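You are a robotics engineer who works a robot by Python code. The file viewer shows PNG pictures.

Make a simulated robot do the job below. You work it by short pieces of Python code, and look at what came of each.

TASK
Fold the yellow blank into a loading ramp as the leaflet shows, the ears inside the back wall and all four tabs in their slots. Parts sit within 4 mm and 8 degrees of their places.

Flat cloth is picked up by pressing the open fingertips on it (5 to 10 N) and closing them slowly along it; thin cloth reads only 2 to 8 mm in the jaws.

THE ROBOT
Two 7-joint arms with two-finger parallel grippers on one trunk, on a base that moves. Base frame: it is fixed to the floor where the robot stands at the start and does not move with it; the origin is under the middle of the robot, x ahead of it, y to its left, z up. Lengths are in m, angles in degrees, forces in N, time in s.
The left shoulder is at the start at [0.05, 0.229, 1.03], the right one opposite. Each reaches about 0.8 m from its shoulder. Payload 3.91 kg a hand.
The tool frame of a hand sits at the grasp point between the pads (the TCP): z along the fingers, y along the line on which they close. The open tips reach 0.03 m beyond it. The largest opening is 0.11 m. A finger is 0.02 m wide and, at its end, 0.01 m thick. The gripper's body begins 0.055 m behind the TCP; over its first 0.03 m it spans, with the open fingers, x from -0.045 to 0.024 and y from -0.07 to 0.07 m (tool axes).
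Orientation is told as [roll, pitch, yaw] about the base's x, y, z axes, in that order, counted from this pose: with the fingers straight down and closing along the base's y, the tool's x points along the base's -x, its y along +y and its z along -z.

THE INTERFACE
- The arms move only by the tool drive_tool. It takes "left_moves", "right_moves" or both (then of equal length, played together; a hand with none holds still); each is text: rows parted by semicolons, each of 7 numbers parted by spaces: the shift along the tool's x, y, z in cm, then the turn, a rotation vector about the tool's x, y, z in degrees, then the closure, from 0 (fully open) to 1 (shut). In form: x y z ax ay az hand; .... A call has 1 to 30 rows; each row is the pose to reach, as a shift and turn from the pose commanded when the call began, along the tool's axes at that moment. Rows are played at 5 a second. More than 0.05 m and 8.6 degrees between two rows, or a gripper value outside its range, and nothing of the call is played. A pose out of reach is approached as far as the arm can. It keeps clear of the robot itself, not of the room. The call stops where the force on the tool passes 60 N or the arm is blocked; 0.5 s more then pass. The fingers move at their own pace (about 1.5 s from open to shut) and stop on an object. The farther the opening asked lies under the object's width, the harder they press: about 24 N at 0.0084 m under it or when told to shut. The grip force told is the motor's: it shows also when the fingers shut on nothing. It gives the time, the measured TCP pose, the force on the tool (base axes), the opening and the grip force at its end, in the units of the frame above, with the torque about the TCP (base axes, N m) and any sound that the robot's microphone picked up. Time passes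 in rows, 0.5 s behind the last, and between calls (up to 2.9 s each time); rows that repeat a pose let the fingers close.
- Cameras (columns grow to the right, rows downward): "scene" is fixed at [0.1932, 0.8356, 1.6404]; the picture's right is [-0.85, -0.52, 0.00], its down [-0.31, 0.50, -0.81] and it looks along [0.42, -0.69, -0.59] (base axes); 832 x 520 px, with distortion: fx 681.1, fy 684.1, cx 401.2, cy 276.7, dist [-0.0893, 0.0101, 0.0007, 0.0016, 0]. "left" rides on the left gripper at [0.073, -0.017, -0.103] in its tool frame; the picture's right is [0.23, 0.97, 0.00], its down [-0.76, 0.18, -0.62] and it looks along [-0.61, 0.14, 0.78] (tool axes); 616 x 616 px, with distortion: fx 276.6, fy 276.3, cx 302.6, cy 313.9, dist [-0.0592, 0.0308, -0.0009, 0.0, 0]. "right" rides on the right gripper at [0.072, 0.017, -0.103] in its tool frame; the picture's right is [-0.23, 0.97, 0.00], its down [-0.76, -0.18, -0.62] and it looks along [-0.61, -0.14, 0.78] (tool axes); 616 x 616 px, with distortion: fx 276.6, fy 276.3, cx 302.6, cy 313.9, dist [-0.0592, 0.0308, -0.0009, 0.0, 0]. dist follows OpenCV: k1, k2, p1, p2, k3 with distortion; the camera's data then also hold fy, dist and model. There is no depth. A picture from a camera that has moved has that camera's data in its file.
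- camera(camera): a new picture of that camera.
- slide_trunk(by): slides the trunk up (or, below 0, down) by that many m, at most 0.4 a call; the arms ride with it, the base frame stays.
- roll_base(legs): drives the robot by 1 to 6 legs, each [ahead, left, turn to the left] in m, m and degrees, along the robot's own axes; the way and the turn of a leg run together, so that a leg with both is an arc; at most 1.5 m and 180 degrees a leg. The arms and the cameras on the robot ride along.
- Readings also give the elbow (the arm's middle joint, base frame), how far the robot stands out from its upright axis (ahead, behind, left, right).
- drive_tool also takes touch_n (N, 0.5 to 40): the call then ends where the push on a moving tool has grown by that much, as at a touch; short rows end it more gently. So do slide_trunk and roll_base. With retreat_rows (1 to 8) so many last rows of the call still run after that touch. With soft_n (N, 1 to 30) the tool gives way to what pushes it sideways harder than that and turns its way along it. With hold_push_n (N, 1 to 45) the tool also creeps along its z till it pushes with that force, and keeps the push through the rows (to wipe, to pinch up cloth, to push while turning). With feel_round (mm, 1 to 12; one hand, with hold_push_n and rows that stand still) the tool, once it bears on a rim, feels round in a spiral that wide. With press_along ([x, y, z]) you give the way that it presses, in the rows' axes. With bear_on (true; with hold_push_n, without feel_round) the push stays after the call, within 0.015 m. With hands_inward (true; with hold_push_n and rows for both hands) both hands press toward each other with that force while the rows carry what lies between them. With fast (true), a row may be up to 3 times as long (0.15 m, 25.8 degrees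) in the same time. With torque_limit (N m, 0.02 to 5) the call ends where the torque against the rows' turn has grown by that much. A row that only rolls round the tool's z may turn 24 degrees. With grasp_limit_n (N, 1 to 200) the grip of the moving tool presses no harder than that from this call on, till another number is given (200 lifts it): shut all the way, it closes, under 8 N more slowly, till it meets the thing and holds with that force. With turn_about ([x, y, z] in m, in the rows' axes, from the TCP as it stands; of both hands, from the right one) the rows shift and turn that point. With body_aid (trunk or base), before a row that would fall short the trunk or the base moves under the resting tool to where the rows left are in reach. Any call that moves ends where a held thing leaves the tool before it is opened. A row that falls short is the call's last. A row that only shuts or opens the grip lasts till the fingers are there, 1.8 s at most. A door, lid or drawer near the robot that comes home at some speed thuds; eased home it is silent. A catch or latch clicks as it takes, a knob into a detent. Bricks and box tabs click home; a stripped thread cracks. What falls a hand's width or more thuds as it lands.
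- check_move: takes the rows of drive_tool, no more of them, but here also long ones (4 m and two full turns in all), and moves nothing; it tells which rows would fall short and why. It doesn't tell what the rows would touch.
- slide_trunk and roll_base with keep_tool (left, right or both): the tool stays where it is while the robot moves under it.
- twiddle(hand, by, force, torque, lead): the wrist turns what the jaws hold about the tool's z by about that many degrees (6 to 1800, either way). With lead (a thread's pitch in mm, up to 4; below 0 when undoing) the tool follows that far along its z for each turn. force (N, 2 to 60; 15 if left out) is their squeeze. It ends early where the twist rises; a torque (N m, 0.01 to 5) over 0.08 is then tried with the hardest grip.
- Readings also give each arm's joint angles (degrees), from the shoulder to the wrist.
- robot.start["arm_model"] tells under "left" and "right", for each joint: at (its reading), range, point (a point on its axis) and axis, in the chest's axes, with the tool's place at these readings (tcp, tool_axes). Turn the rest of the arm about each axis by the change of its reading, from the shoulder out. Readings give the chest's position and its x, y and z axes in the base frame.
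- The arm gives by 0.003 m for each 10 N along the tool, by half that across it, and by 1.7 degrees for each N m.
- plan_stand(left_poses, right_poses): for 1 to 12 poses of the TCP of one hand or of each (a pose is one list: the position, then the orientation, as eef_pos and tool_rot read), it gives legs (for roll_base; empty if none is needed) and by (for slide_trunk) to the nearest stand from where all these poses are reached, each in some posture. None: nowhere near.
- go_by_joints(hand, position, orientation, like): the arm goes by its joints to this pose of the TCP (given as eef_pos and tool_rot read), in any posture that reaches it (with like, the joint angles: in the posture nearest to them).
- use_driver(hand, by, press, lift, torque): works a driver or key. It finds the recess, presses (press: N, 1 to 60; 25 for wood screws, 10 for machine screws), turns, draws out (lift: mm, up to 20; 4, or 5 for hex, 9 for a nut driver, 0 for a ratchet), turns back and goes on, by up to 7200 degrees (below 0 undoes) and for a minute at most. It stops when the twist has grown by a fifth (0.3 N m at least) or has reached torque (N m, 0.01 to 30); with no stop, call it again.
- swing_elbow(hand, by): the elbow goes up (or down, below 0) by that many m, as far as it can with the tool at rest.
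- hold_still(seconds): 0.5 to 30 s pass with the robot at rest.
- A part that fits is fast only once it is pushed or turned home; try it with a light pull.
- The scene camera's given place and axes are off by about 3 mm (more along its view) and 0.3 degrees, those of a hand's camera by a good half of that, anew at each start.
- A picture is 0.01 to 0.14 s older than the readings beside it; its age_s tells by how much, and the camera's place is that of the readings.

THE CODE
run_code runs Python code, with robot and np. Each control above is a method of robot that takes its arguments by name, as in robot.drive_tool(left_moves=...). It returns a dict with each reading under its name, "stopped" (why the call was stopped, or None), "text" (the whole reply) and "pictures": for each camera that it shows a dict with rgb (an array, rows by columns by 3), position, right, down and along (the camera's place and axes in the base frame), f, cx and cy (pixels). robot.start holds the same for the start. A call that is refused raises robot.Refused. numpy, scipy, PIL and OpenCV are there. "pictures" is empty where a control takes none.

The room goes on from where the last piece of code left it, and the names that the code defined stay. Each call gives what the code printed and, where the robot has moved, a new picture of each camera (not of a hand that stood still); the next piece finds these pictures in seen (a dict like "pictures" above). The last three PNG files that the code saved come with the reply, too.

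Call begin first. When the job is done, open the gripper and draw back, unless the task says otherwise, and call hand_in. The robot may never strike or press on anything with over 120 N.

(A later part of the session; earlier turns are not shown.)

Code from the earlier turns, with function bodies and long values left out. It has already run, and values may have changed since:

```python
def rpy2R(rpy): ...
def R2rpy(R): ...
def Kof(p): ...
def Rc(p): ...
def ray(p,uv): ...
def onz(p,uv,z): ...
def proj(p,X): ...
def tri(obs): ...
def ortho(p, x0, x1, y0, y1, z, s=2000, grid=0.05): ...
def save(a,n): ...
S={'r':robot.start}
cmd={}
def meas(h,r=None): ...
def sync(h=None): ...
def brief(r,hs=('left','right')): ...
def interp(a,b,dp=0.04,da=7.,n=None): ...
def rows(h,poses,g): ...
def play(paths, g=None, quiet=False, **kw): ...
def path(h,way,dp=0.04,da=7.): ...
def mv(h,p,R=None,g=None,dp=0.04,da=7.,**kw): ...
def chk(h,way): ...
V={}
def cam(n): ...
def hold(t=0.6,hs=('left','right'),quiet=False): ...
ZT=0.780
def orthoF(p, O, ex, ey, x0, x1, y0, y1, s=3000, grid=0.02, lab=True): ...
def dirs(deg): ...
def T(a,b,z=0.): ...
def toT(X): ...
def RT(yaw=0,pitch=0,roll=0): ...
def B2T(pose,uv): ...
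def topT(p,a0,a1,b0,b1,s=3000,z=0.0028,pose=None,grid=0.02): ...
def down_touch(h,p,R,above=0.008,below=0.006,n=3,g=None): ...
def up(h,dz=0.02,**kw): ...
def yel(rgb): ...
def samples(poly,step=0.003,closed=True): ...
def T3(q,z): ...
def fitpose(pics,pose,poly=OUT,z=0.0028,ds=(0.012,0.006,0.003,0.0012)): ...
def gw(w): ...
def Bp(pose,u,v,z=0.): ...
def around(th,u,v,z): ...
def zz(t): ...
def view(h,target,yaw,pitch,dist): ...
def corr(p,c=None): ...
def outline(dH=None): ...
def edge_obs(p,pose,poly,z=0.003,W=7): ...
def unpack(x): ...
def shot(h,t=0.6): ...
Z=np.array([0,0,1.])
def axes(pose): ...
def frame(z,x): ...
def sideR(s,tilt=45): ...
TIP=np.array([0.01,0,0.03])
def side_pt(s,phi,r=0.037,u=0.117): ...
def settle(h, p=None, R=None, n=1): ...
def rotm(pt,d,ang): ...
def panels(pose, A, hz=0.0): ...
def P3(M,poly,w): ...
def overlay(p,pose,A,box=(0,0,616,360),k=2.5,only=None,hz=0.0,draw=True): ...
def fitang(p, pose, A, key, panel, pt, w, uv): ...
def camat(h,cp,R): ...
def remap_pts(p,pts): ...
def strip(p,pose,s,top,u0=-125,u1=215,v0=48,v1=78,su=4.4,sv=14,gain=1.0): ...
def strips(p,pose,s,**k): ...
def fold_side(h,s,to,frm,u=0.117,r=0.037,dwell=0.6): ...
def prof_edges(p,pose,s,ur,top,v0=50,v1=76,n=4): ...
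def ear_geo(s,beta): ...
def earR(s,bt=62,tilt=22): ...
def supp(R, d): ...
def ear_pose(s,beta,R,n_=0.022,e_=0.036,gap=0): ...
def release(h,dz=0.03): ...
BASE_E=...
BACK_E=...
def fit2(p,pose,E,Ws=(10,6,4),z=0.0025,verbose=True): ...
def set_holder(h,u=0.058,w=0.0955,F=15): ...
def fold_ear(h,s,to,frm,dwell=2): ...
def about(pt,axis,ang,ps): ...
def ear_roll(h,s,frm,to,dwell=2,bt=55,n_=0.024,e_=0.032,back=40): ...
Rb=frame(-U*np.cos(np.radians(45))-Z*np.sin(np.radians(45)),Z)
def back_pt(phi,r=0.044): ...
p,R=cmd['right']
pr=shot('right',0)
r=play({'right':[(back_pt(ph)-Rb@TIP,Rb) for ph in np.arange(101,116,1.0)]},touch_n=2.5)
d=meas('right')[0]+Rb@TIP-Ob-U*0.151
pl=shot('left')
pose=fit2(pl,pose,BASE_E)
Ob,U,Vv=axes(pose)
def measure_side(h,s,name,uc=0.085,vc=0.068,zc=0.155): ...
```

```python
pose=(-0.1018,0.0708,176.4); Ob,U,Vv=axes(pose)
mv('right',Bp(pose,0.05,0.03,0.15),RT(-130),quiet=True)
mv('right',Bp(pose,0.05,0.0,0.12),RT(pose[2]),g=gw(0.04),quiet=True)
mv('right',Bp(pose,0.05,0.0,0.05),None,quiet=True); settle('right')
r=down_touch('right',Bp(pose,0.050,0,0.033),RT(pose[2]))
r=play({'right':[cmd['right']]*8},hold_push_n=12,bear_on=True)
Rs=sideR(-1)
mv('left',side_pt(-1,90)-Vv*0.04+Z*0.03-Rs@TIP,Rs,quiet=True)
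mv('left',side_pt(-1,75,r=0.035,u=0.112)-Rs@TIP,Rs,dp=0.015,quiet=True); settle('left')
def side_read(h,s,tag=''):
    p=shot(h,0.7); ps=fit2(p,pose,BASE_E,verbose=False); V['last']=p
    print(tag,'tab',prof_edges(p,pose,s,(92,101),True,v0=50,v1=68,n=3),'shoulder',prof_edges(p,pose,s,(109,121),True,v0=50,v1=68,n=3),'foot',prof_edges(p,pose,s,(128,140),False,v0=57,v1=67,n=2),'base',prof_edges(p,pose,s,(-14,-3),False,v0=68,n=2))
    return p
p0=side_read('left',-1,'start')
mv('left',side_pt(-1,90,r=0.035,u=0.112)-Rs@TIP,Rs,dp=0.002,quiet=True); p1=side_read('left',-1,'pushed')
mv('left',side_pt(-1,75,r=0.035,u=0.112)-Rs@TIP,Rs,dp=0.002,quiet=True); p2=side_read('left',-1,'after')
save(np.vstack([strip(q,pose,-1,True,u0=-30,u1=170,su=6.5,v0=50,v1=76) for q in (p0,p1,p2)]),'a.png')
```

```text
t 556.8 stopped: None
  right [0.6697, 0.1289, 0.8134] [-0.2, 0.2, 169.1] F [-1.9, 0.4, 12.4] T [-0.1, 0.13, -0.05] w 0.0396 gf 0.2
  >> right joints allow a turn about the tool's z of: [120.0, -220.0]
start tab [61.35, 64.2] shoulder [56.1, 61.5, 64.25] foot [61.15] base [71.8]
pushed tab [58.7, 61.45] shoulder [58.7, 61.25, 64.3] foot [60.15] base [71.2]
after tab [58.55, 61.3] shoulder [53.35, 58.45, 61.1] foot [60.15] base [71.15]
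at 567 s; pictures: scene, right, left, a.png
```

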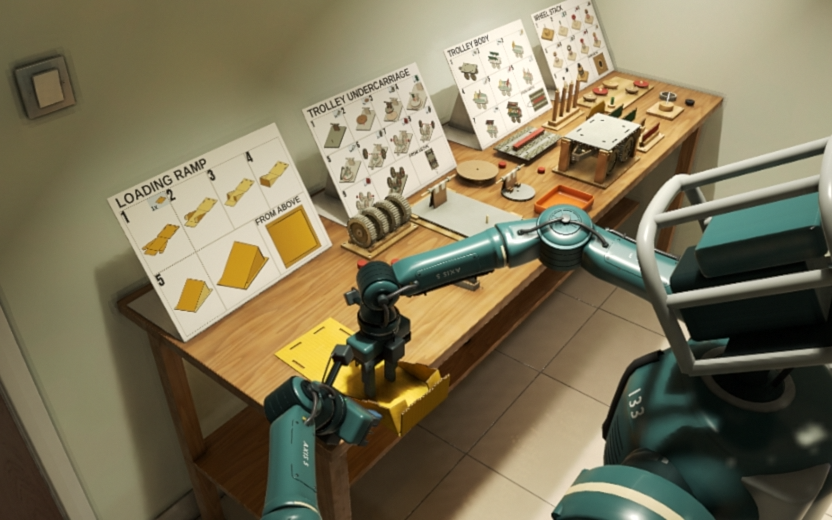

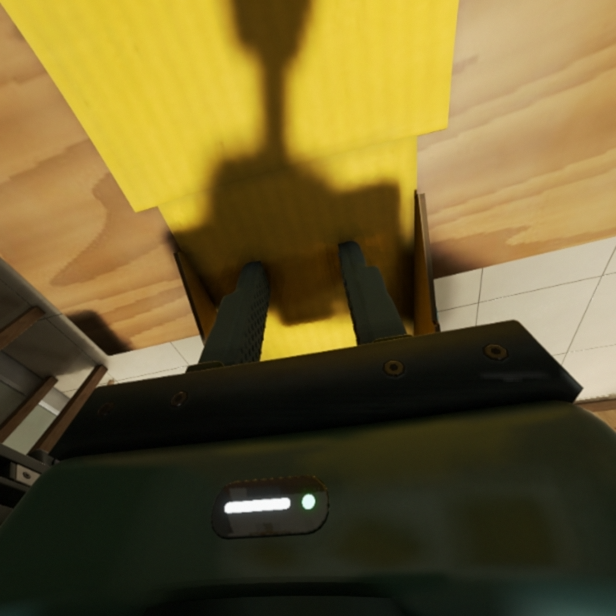

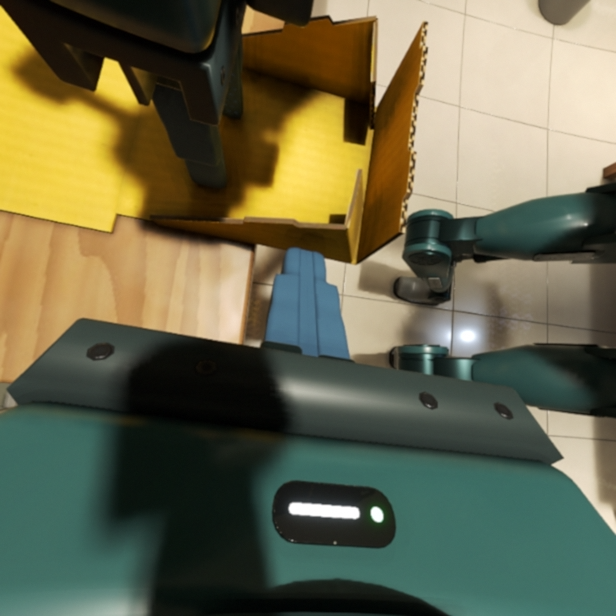

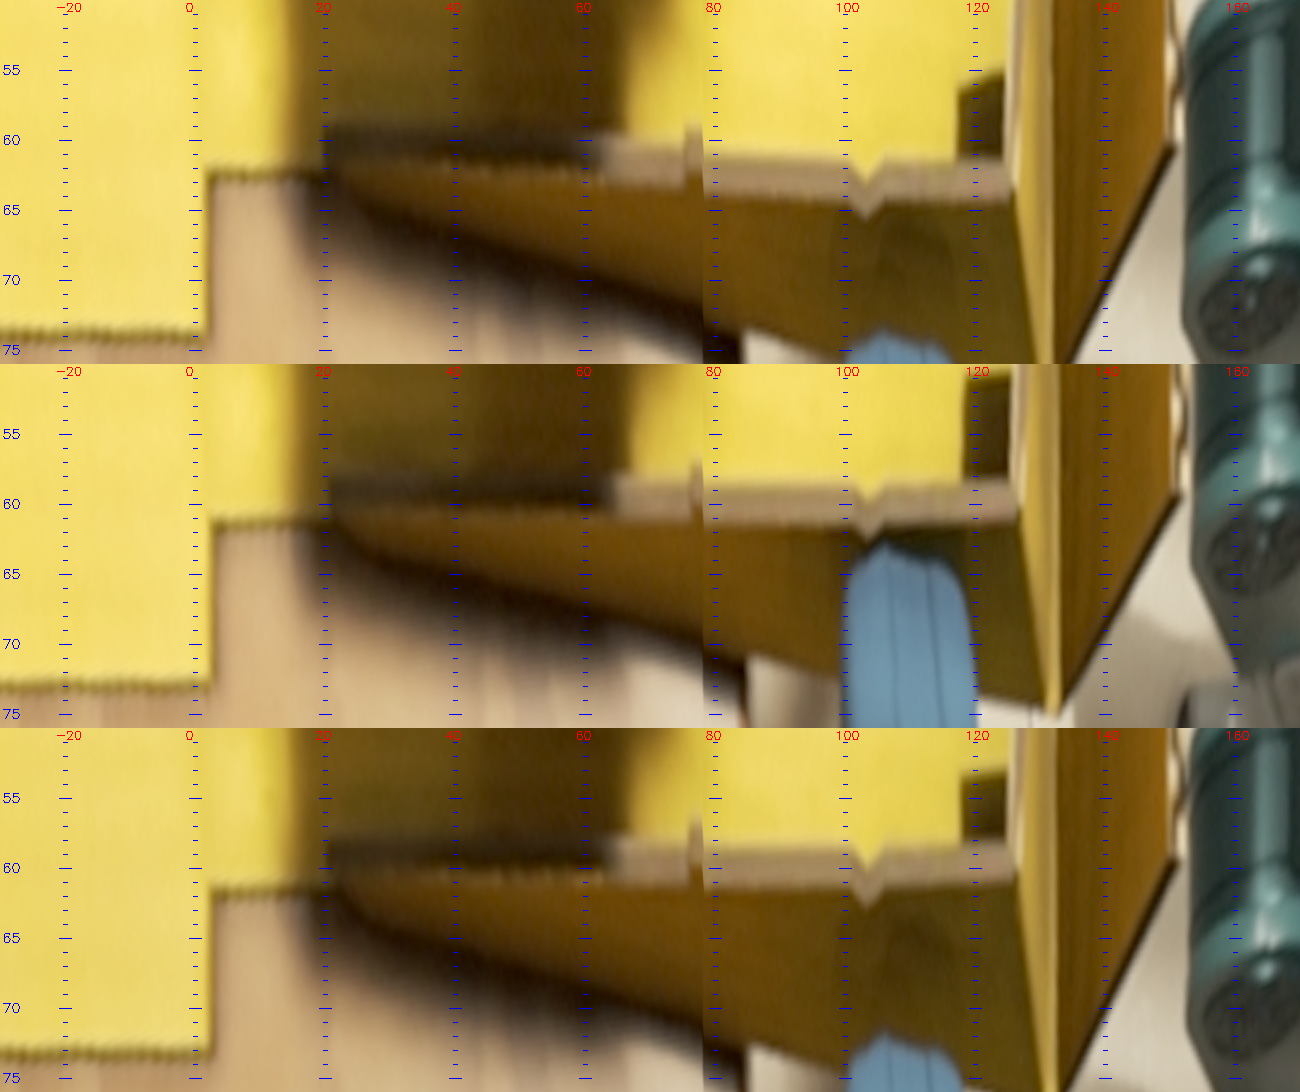

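```python
mv('left',side_pt(-1,91.3,r=0.035,u=0.112)-Rs@TIP,Rs,dp=0.002,quiet=True); p1=side_read('left',-1,'pushed')
mv('left',side_pt(-1,75,r=0.035,u=0.112)-Rs@TIP,Rs,dp=0.002,quiet=True); p2=side_read('left',-1,'after')
mv('left',side_pt(-1,90)-Vv*0.05+Z*0.06-Rs@TIP,Rs,quiet=True)
release('right'); up('right',0.09); mv('right',T(-0.2,-0.14,0.17),RT(-110),quiet=True)
measure_side('left',-1,'mL',vc=0.066)
```

```text
pushed tab [58.95, 61.6] shoulder [58.8, 61.3, 64.9] foot [61.6] base [72.7]
after tab [57.6, 60.2] shoulder [53.05, 57.5, 59.9] foot [60.45] base [71.5]
cam uvw 83.55445142981688 -69.33609557587747 155.959750139969
-1 base edge [71.8] tab [58.35, 60.7, 62.9] shoulder [57.85, 60.55, 63.1] foot [60.7]
at 583 s; pictures: scene, right, left, mL.png
```

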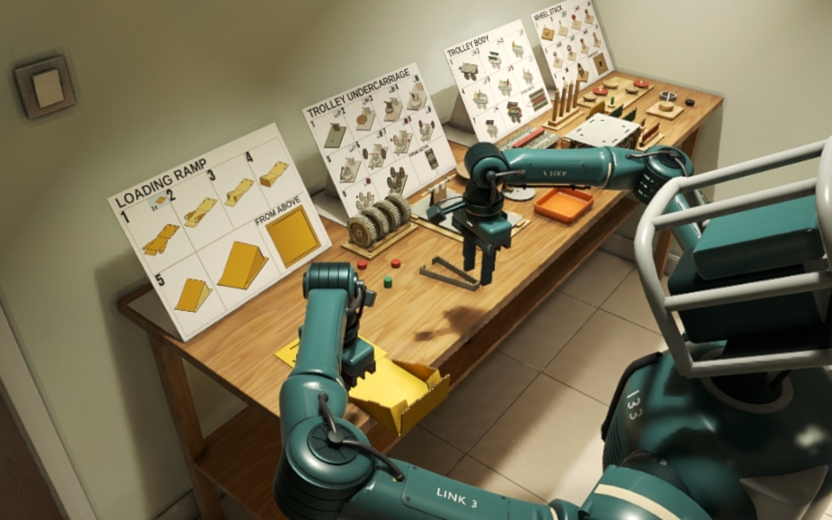

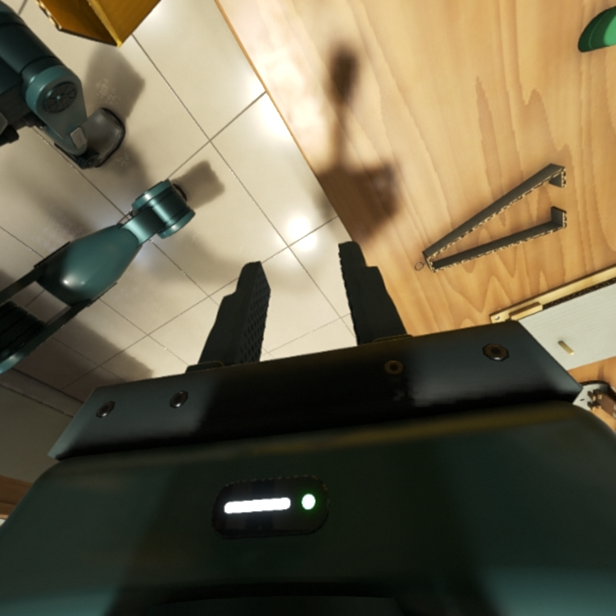

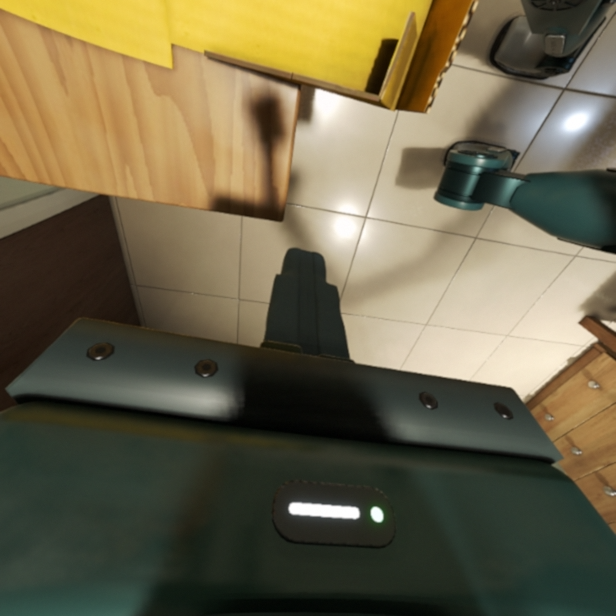

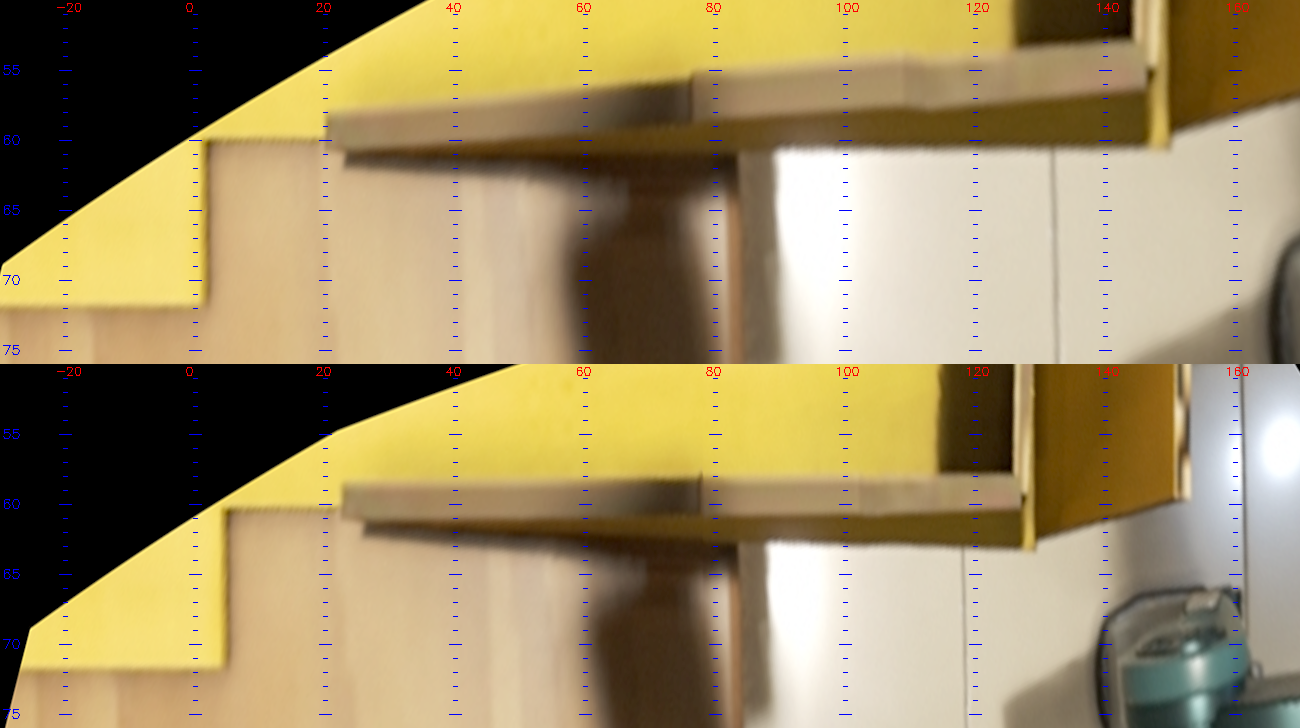

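```python
mv('left',T(-0.2,0.26,0.18),RT(90),quiet=True)
r=robot.roll_base(legs=[[0.10,-0.04,0],[0,0,20]]); S['r']=r; sync(); print(r['robot x, y, heading'],toT(np.array(r['chest position'])))
mv('right',T(-0.05,0.03,0.17),RT(-90),g=1.0,quiet=True)
pr=shot('right'); poseR=fit2(pr,pose,BASE_E)
save(overlay(pr,poseR,{'aL':90,'aR':90,'eL':89,'eR':89,'back':88}),'a.png')
def tiltR(d,tilt): 
    t=np.radians(tilt); return frame(d*np.cos(t)-Z*np.sin(t),Z+d*0.5)
def deck_pt(th,d):
    f=np.radians(th); return Ob+U*0.0005+d*(np.cos(f)*U+np.sin(f)*Z)+0.0013*(np.sin(f)*U-np.cos(f)*Z)
def deck_pose(th,d=None):
    if d is None: d=np.interp(th,[45,110],[0.135,0.08])
    R=tiltR(-U,np.interp(th,[100,158],[45,75])); return deck_pt(th,d)-R@TIP,R
RsR=sideR(1); LOW=np.array([-0.01,0,0.03])
chk('right',[(Ob-U*0.115+Vv*0.05+Z*0.03-RsR@LOW,RsR),(Ob-U*0.115+Vv*0.05+Z*0.0015-RsR@LOW,RsR),(Ob-U*0.19+Vv*0.05+Z*0.02-RsR@LOW,RsR)])
chk('left',[(T(-0.26,0.2,0.12),deck_pose(0)[1]),(Ob+U*0.19+Z*0.08,deck_pose(0)[1]),(Ob+U*0.18-Z*0.025-deck_pose(0)[1]@TIP,deck_pose(0)[1])]+[deck_pose(t) for t in (-10,20,45,90,120,158)])
```

```text
[0.2111, 0.1434, 13.3] [-0.6053  0.0298  0.2408]
fit [-100.68   71.39  176.24] 81 med 0.14
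every row is in reach
left hand would fall short: row 9 (row 9: the arm would meet the other arm; short by 0.029 m and 11.0 degrees; the last pose is in reach with the trunk moved by 0.05 m; with body_aid the robot looks for a place from which the rows are in reach)
at 588 s; pictures: scene, right, left, a.png
```

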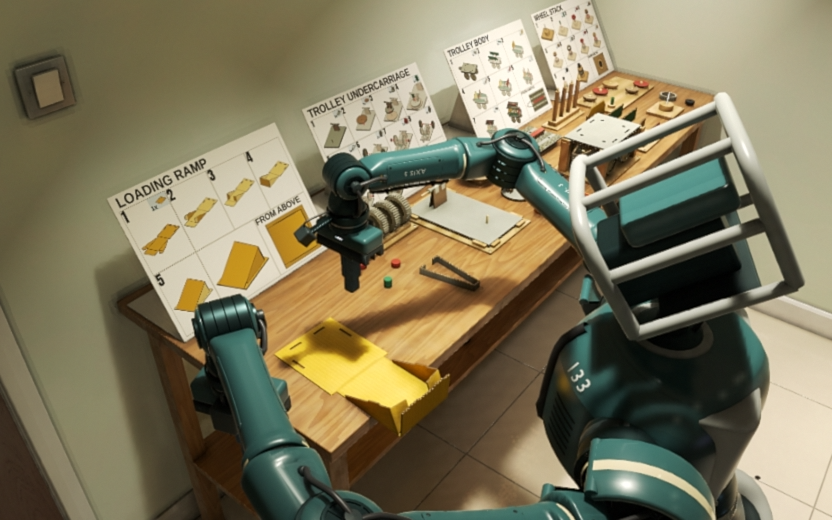

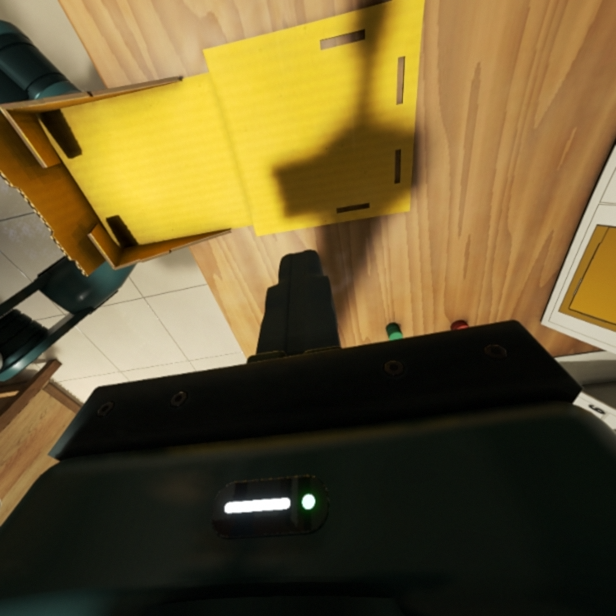

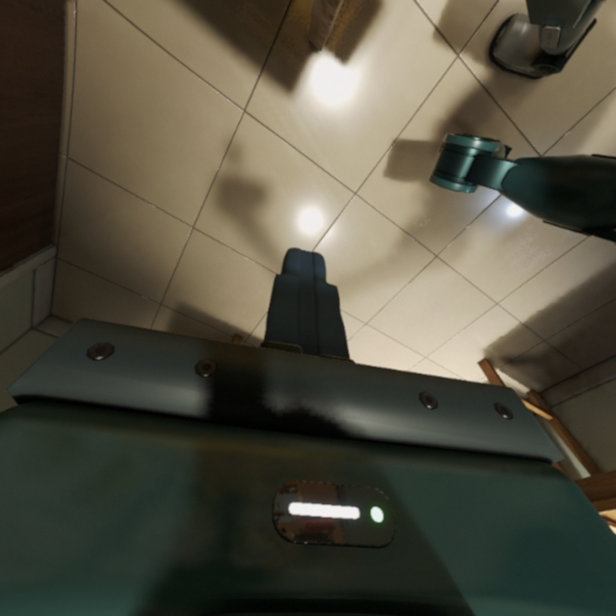

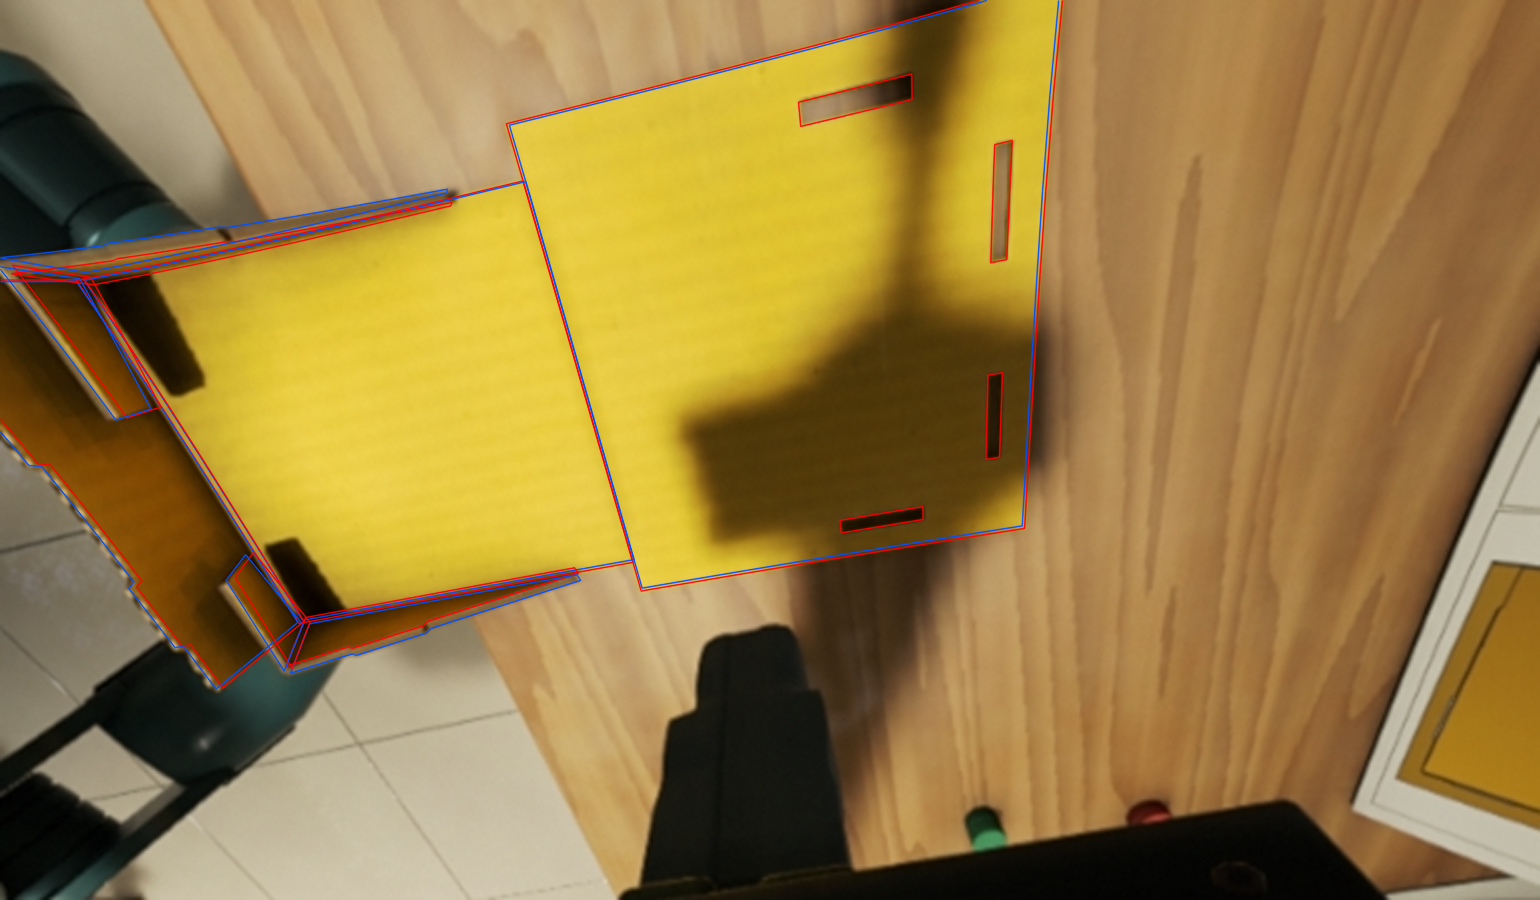

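```python
pose=(-0.1012,0.0711,176.3); Ob,U,Vv=axes(pose); RsR=sideR(1)
hp=Ob-U*0.112+Vv*0.046
mv('right',hp+Z*0.07-RsR@LOW,RsR,quiet=True); mv('right',hp+Z*0.012-RsR@LOW,RsR,dp=0.02,quiet=True); settle('right')
r=mv('right',hp-Z*0.006-RsR@LOW,RsR,dp=0.001,touch_n=3)
DN=[float(x) for x in RsR.T@(-Z)]
r=play({'right':[cmd['right']]*8},hold_push_n=12,bear_on=True,press_along=DN)
d=meas('right')[0]+meas('right')[1]@LOW-Ob; print('holder uvz',d@U,d@Vv,d[2])
Rk=deck_pose(0)[1]
chk('left',[(T(-0.26,0.2,0.12),Rk),(Ob+U*0.19+Z*0.08,Rk),(Ob+U*0.18-Z*0.03-Rk@TIP,Rk)]+[deck_pose(t) for t in (-10,20,45,90,120,158)])
mv('left',T(-0.30,0.2,0.14),Rk,quiet=True)
mv('left',Ob+U*0.185+Z*0.08-Rk@TIP,Rk,quiet=True)
mv('left',Ob+U*0.175-Z*0.03-Rk@TIP,Rk,dp=0.02); settle('left')
pl=shot('left',0); print(fit2(pl,pose,BASE_E))
save(overlay(pl,pose,{'aL':90,'aR':90,'eL':89,'eR':89,'back':88}),'a.png')
```

```text
t 595.3 stopped: stopped in row 15 (right hand): the force on the tool changed by as much as was asked; the commanded pose now lies on the row's line, as far along as the tool got
  right [0.8166, 0.0385, 0.8113] [0.1, 45.1, -100.9] F [-0.2, -0.7, 1.1] T [0.05, 0.01, 0.0] w 0.0002 gf 18.9
  >> right joints allow a turn about the tool's z of: [260.0, -120.0]
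  >> stopped in row 15 (right hand): the force on the tool changed by as much as was asked; the commanded pose now lies on the row's line, as far along as the tool got
t 597.0 stopped: None
  right [0.8175, 0.0388, 0.8112] [0.7, 45.5, -100.4] F [-0.1, 0.4, 12.1] T [0.17, 0.01, 0.01] w 0.0002 gf 19.1
  >> right joints allow a turn about the tool's z of: [260.0, -120.0]
holder uvz -0.11439352596104016 0.04448838900766883 0.0015417868523542877
every row is in reach
t 603.1 stopped: None
  left [0.5112, 0.1796, 0.7649] [-2.5, 41.7, 162.6] F [1.0, 0.3, 1.2] T [-0.01, 0.03, -0.03] w 0.0 gf 17.3
  >> left joints allow a turn about the tool's z of: [100.0, -90.0]
Traceback (most recent call last):
  File "code57", line 14, in <module>
    pl=shot('left',0); print(fit2(pl,pose,BASE_E))
                             ~~~~^^^^^^^^^^^^^^^^
  File "code45", line 27, in fit2
    o=least_squares(res,x,loss='cauchy',f_scale=0.5*W/4); x=o.x
  File "code45", line 26, in res
    def res(x): return np.r_[((proj(p,T3(B2T((x[0]/1000,x[1]/1000,x[2]),Q),z))-UV)*NN).sum(1),(x-x0)*0.02]
                                         ~~~^^^^^^^^^^^^^^^^^^^^^^^^^^^^^^
  File "code11", line 7, in B2T
    return np.stack([a+c*uv[...,0]-s*uv[...,1],b+s*uv[...,0]+c*uv[...,1]],-1)
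                         ~~^^^^^^^
IndexError: index 0 is out of bounds for axis 0 with size 0
at 604 s; pictures: scene, right, left
```

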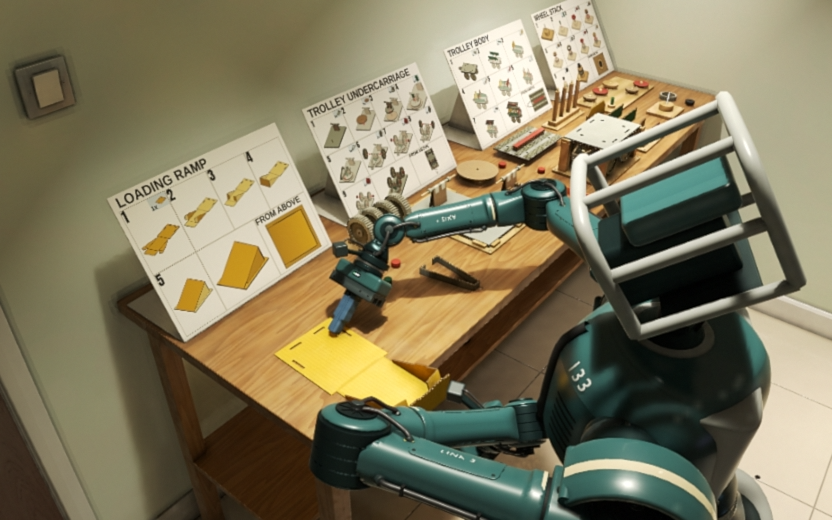

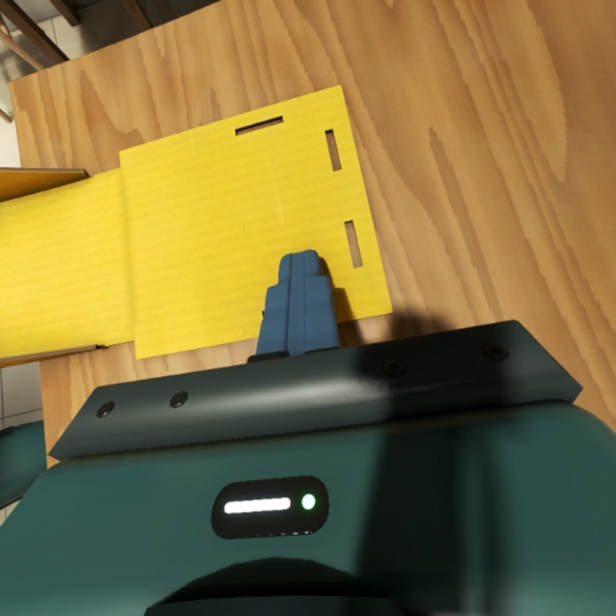

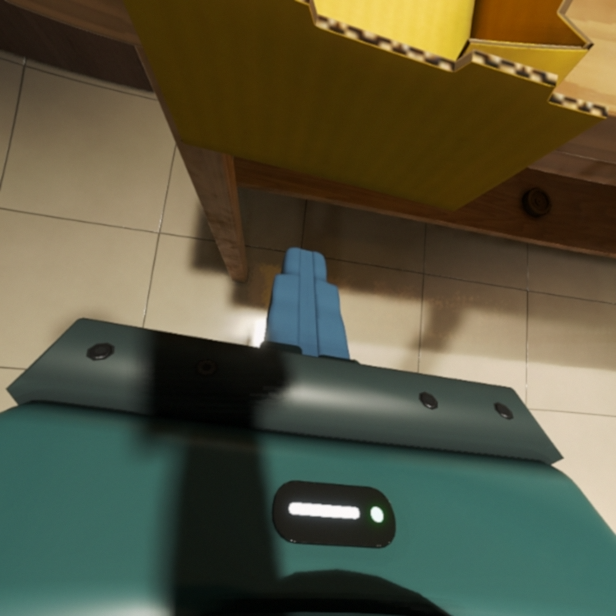

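```python
r=S['r']; brief(r); print(r['left_joint angles'],toT(np.array(r['left_elbow'])),r['chest position'])
print(cmd['left'][0],R2rpy(cmd['left'][1]))
sync('left')
chk('left',[deck_pose(t) for t in (-10,0,20,45,90,120,158)])
```

```text
t 604.4 stopped: None
  left [0.5194, 0.1564, 0.7664] [0.0, 44.9, 169.2] F [0.1, 0.3, -0.1] T [0.0, 0.01, 0.01] w 0.0 gf 17.4
  right [0.8172, 0.0384, 0.8112] [0.6, 45.6, -100.6] F [-1.2, 0.6, 10.9] T [0.14, -0.03, 0.0] w 0.0002 gf 18.8
  >> left joints allow a turn about the tool's z of: [90.0, -70.0]
[91.8, -1.1, -119.0, 130.3, -149.7, 87.3, 120.4] [-0.34    0.3469  0.2441] [0.2108, 0.1422, 1.0218]
[0.5171 0.1572 0.7656] [  0.  45. 169.]
every row is in reach
at 604 s; pictures: scene
```

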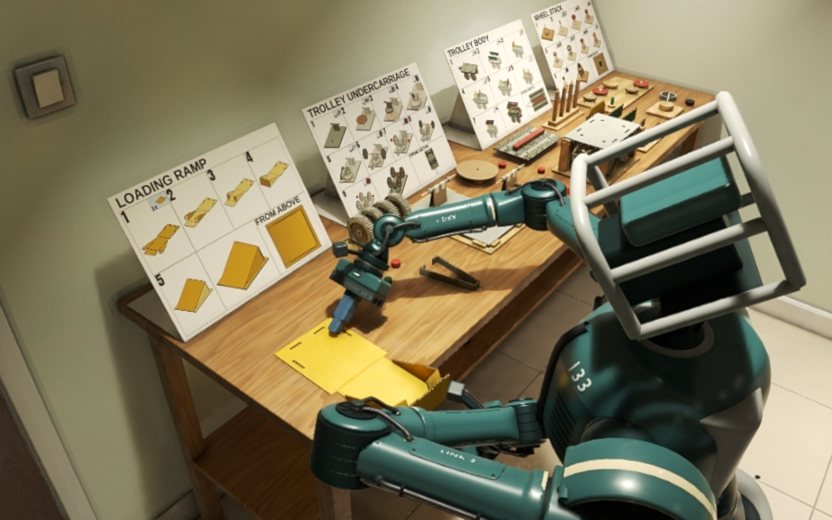

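```python
r=mv('left',*deck_pose(-11),dp=0.008,touch_n=5,quiet=True); print(r['stopped'])
r=play({'left':[deck_pose(t) for t in np.linspace(-9,70,29)]},touch_n=7); hold(0.6)
pr=shot('right',0); pl=shot('left',0); print(fit2(pr,pose,BASE_E))
A0={'aL':90,'aR':90,'eL':89,'eR':89,'back':88}
save(overlay(pr,pose,dict(A0,main=70)),'a.png')
```

```text
None
t 614.5 stopped: None
  left [0.6462, 0.1317, 0.9023] [0.0, 44.9, 169.2] F [-1.1, -0.4, -1.3] T [0.04, 0.01, -0.01] w 0.0 gf 16.5
  >> left joints allow a turn about the tool's z of: [230.0, -120.0]
t 615.1 stopped: None
  left [0.6461, 0.1317, 0.9022] [0.0, 44.9, 169.2] F [-0.3, 0.4, -0.1] T [0.0, 0.01, 0.02] w 0.0 gf 16.7
  right [0.8172, 0.0385, 0.8112] [0.7, 45.6, -100.5] F [-0.3, 0.3, 10.7] T [0.19, -0.02, -0.02] w 0.0002 gf 18.7
fit [-99.56  72.55 176.64] 65 med 0.25
(np.float64(-0.09956271592582806), np.float64(0.07254804320441888), np.float64(176.63713374847484))
at 615 s; pictures: scene, left, a.png
```

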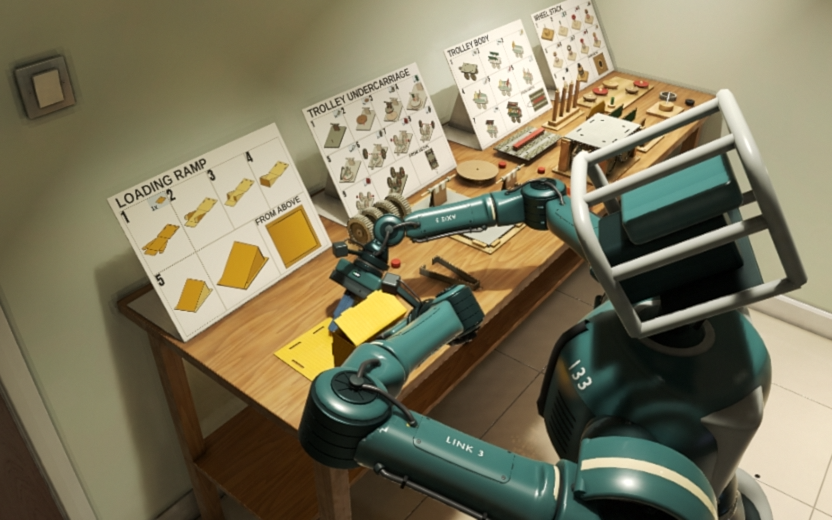

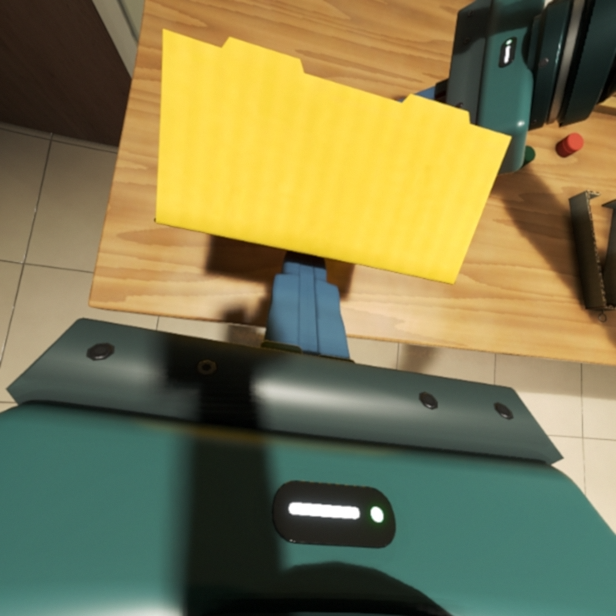

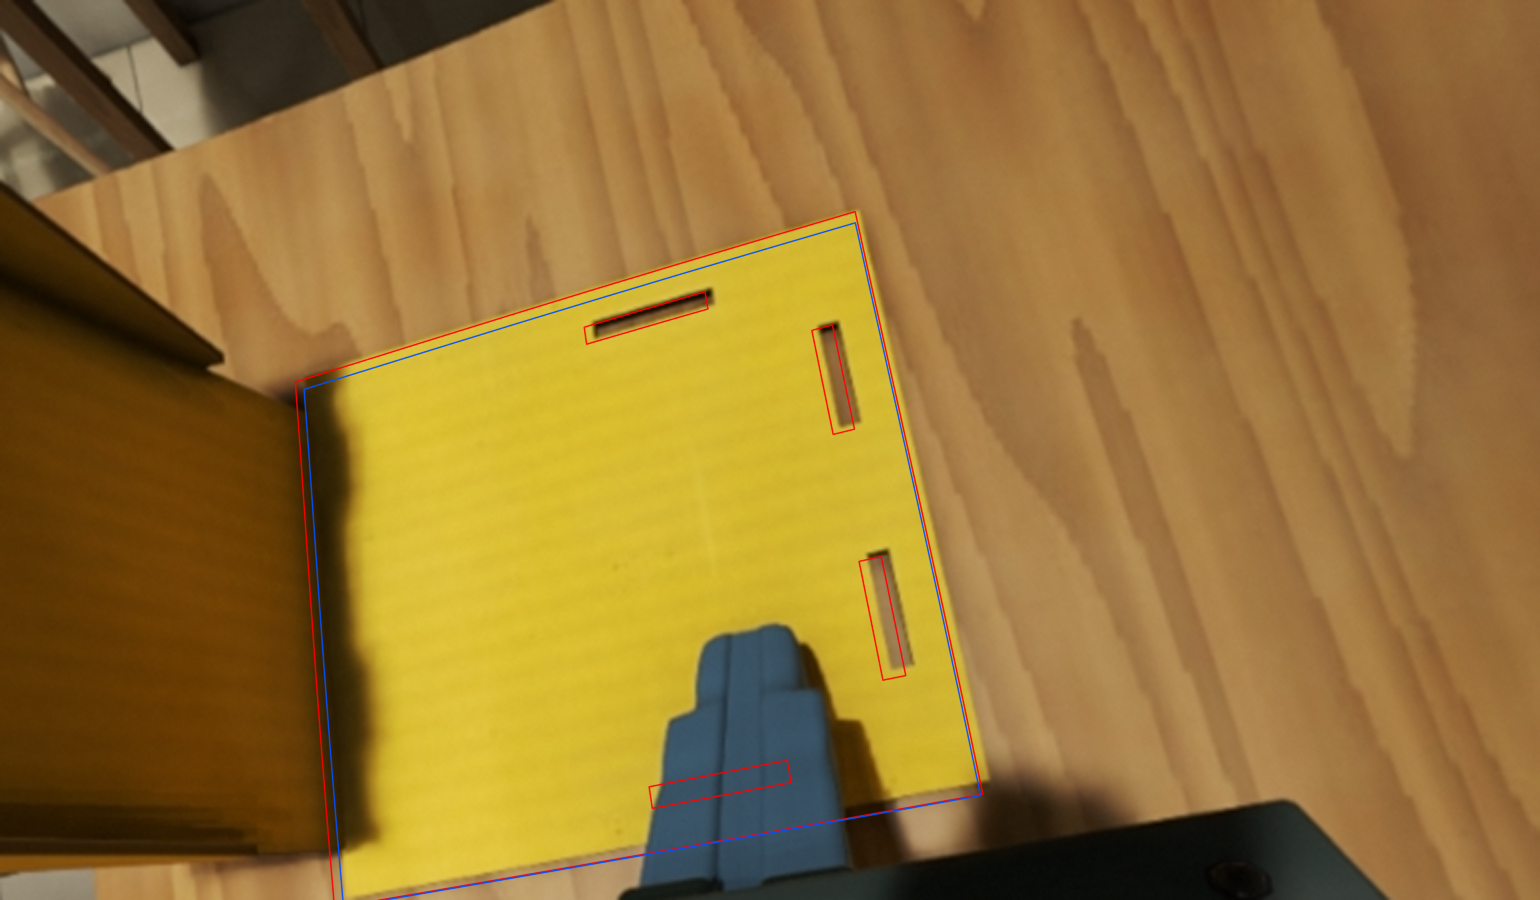

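```python
pose=(-0.1002,0.0718,176.5); Ob,U,Vv=axes(pose)
r=play({'left':[deck_pose(t) for t in np.linspace(72.5,136,27)]},touch_n=6); hold(1)
pr=shot('right',0); pl=shot('left',0); print(fit2(pr,pose,BASE_E))
save(overlay(pr,pose,dict(A0,main=136),box=(0,0,616,400)),'a.png')
```

```text
t 620.9 stopped: None
  left [0.7468, 0.1127, 0.862] [0.2, 26.8, 169.1] F [-1.1, 1.2, 2.5] T [0.03, 0.0, 0.03] w 0.0 gf 17.3
  >> left joints allow a turn about the tool's z of: [230.0, -140.0]
t 621.9 stopped: None
  left [0.7468, 0.1127, 0.8619] [0.2, 26.9, 169.1] F [-1.4, 0.7, 1.2] T [0.01, -0.01, 0.03] w 0.0 gf 16.9
  right [0.8152, 0.0388, 0.8108] [0.6, 45.6, -100.5] F [-0.8, -0.6, 11.5] T [0.14, -0.01, 0.02] w 0.0002 gf 18.8
fit [-99.33  72.54 176.52] 20 med 0.09
(np.float64(-0.09932879116910245), np.float64(0.0725392820213945), np.float64(176.51849760737394))
at 622 s; pictures: scene, left, a.png
```

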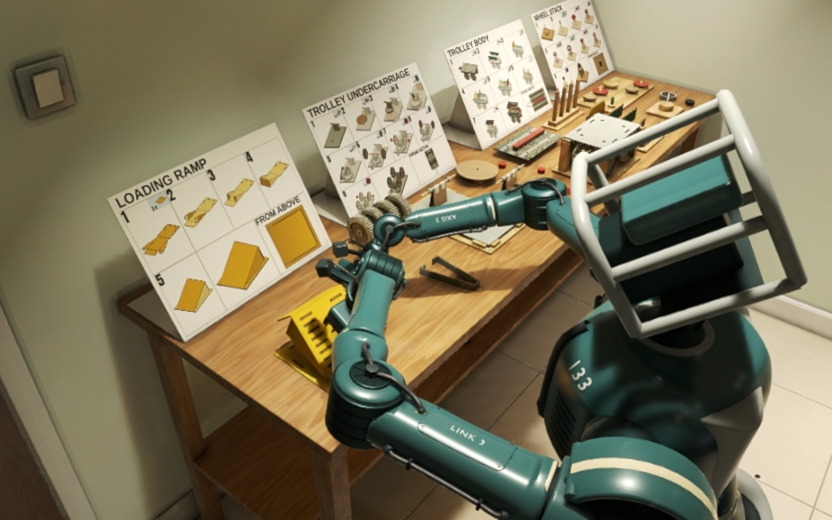

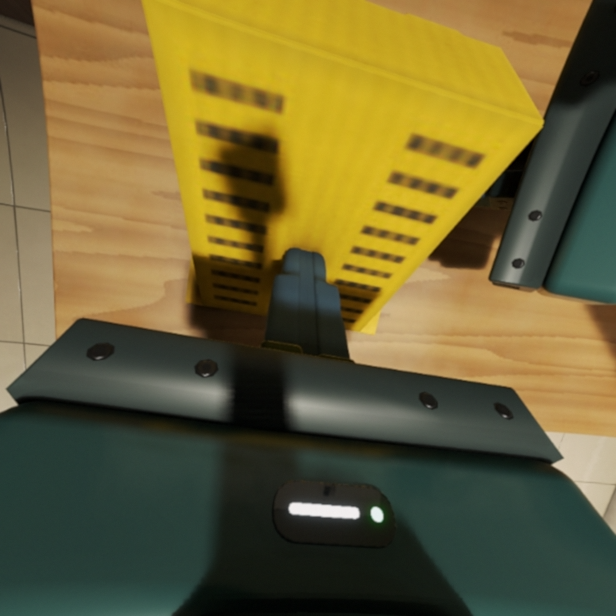

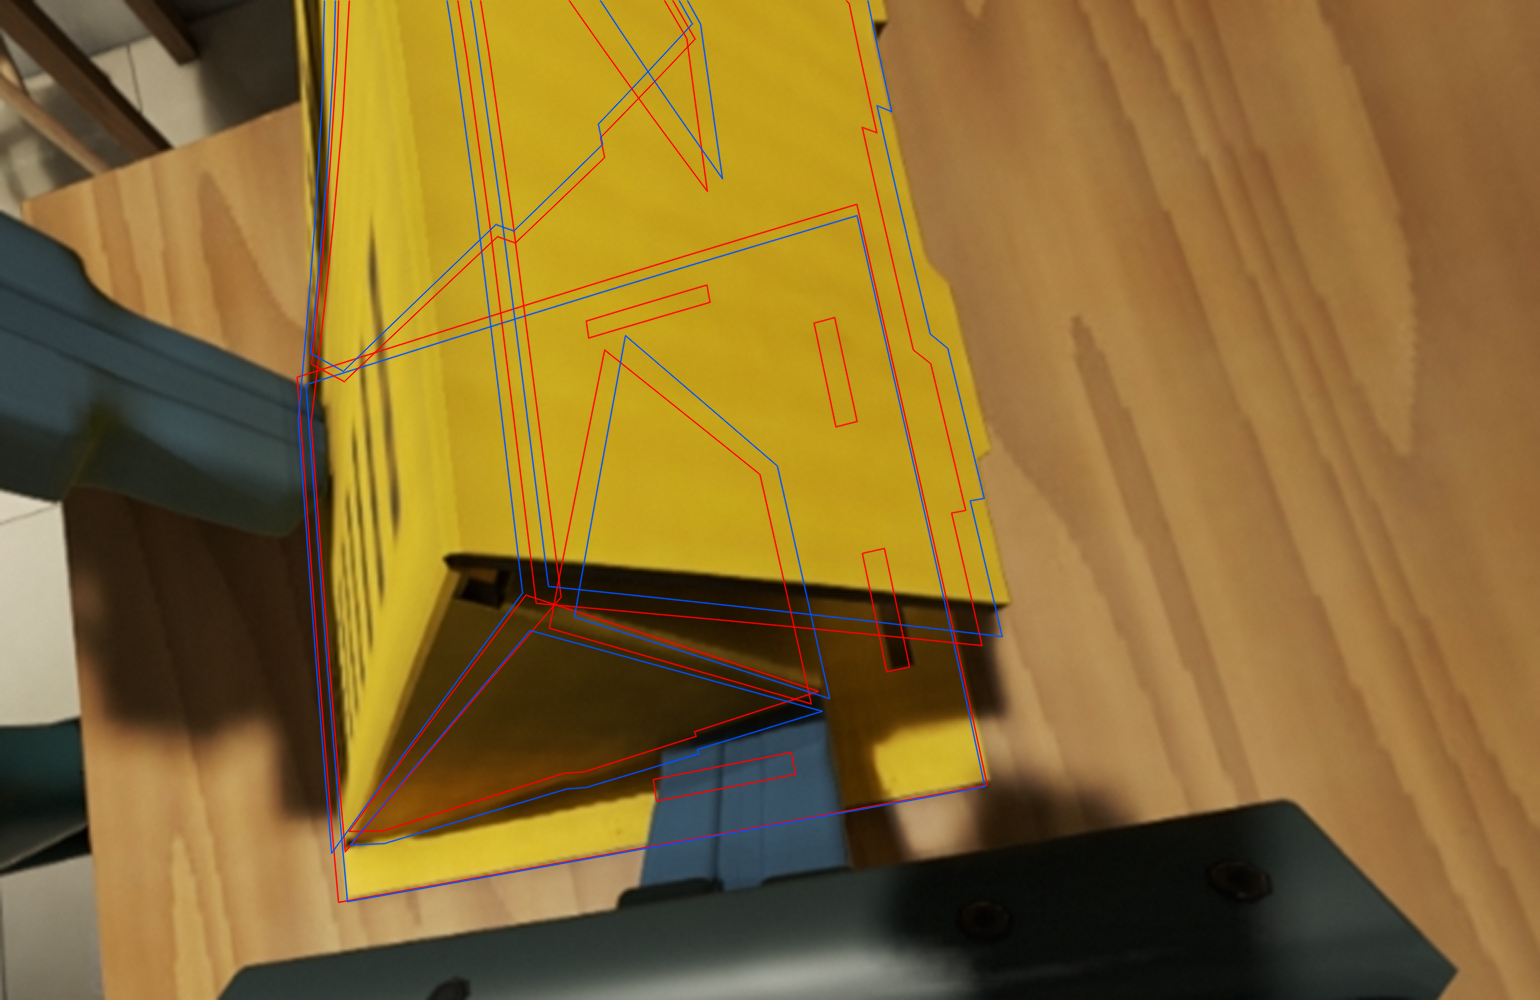

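```python
sync('right'); p,R=cmd['right']
way=[(p+Z*0.0025+Vv*0.001,R),(p+Z*0.003+Vv*0.004,R),(p+Z*0.0035+Vv*0.01,R),(p+Z*0.004+Vv*0.02,R),(p+Z*0.006+Vv*0.035,R),(p+Z*0.008+Vv*0.05,R),(p+Z*0.01+Vv*0.07,R)]
r=play({'right':way},quiet=True); hold(1)
pr=shot('right',0); poseR=fit2(pr,pose,BASE_E)
save(overlay(pr,poseR,dict(A0,main=134),hz=1.3),'a.png')
```

```text
t 624.9 stopped: None
  left [0.7483, 0.1127, 0.8615] [0.2, 26.8, 169.1] F [0.2, 1.0, 1.3] T [0.0, -0.03, 0.03] w 0.0 gf 16.7
  right [0.8035, -0.0282, 0.8129] [0.1, 44.8, -100.9] F [-0.4, 0.7, 0.1] T [0.01, -0.03, 0.01] w 0.0002 gf 19.0
Traceback (most recent call last):
  File "code61", line 5, in <module>
    pr=shot('right',0); poseR=fit2(pr,pose,BASE_E)
                              ~~~~^^^^^^^^^^^^^^^^
  File "code45", line 27, in fit2
    o=least_squares(res,x,loss='cauchy',f_scale=0.5*W/4); x=o.x
  File "code45", line 26, in res
    def res(x): return np.r_[((proj(p,T3(B2T((x[0]/1000,x[1]/1000,x[2]),Q),z))-UV)*NN).sum(1),(x-x0)*0.02]
                                         ~~~^^^^^^^^^^^^^^^^^^^^^^^^^^^^^^
  File "code11", line 7, in B2T
    return np.stack([a+c*uv[...,0]-s*uv[...,1],b+s*uv[...,0]+c*uv[...,1]],-1)
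                         ~~^^^^^^^
IndexError: index 0 is out of bounds for axis 0 with size 0
at 625 s; pictures: scene, right
```

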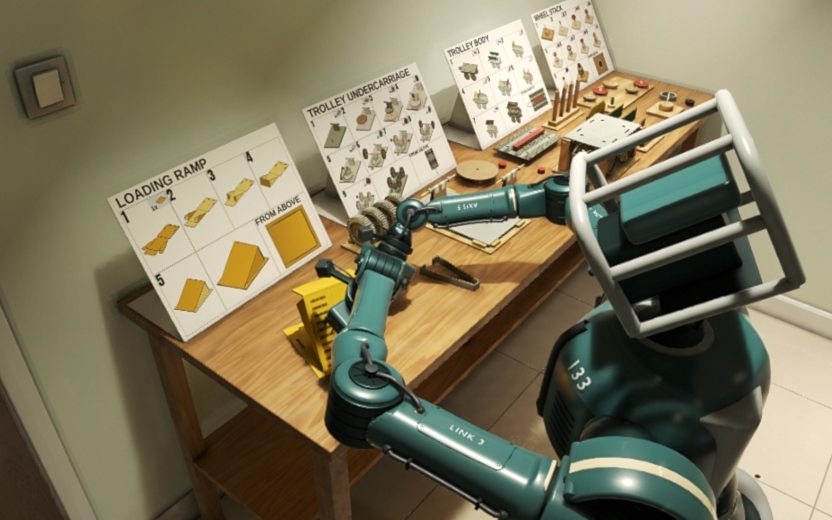

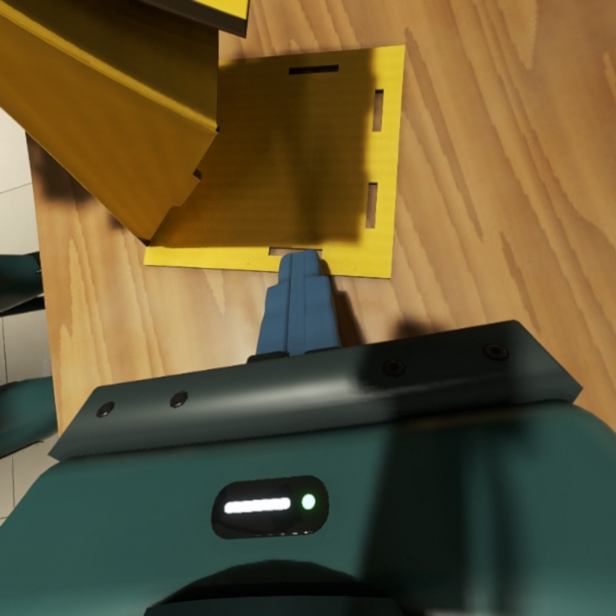

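```python
def pose_from(p,uvs,pix,z=0.0025):
    q=toT(onz(p,pix,ZT+z))[:,:2]; m=np.array(uvs)/1000
    a=m-m.mean(0); b=q-q.mean(0); th=np.arctan2((a[:,0]*b[:,1]-a[:,1]*b[:,0]).sum(),(a*b).sum())
    c,s=np.cos(th),np.sin(th); t=q.mean(0)-np.array([[c,-s],[s,c]])@m.mean(0); return (t[0],t[1],np.degrees(th)%360)
g=pose_from(pr,[(-155,-72.2),(-155,72.2),(0.5,72.2)],[(405,44),(390,278),(144,265)]); print(g)
poseR=fit2(pr,g,BASE_E)
print(fitang(pr,poseR,A0,'main','sideR',(127.9,109.2),-1.3,np.array([217,131])))
pl=shot('left',0)
save(overlay(pr,poseR,dict(A0,main=124),hz=1.3),'a.png'); save(overlay(pl,poseR,dict(A0,main=124),hz=1.3),'b.png')
```

```text
(np.float64(-0.07352983314617473), np.float64(0.058679875210464305), np.float64(161.14998405533828))
fit [-73.55  59.5  161.06] 48 med 0.13
(np.float64(114.6), np.float64(11.3))
at 625 s; pictures: a.png, b.png
```

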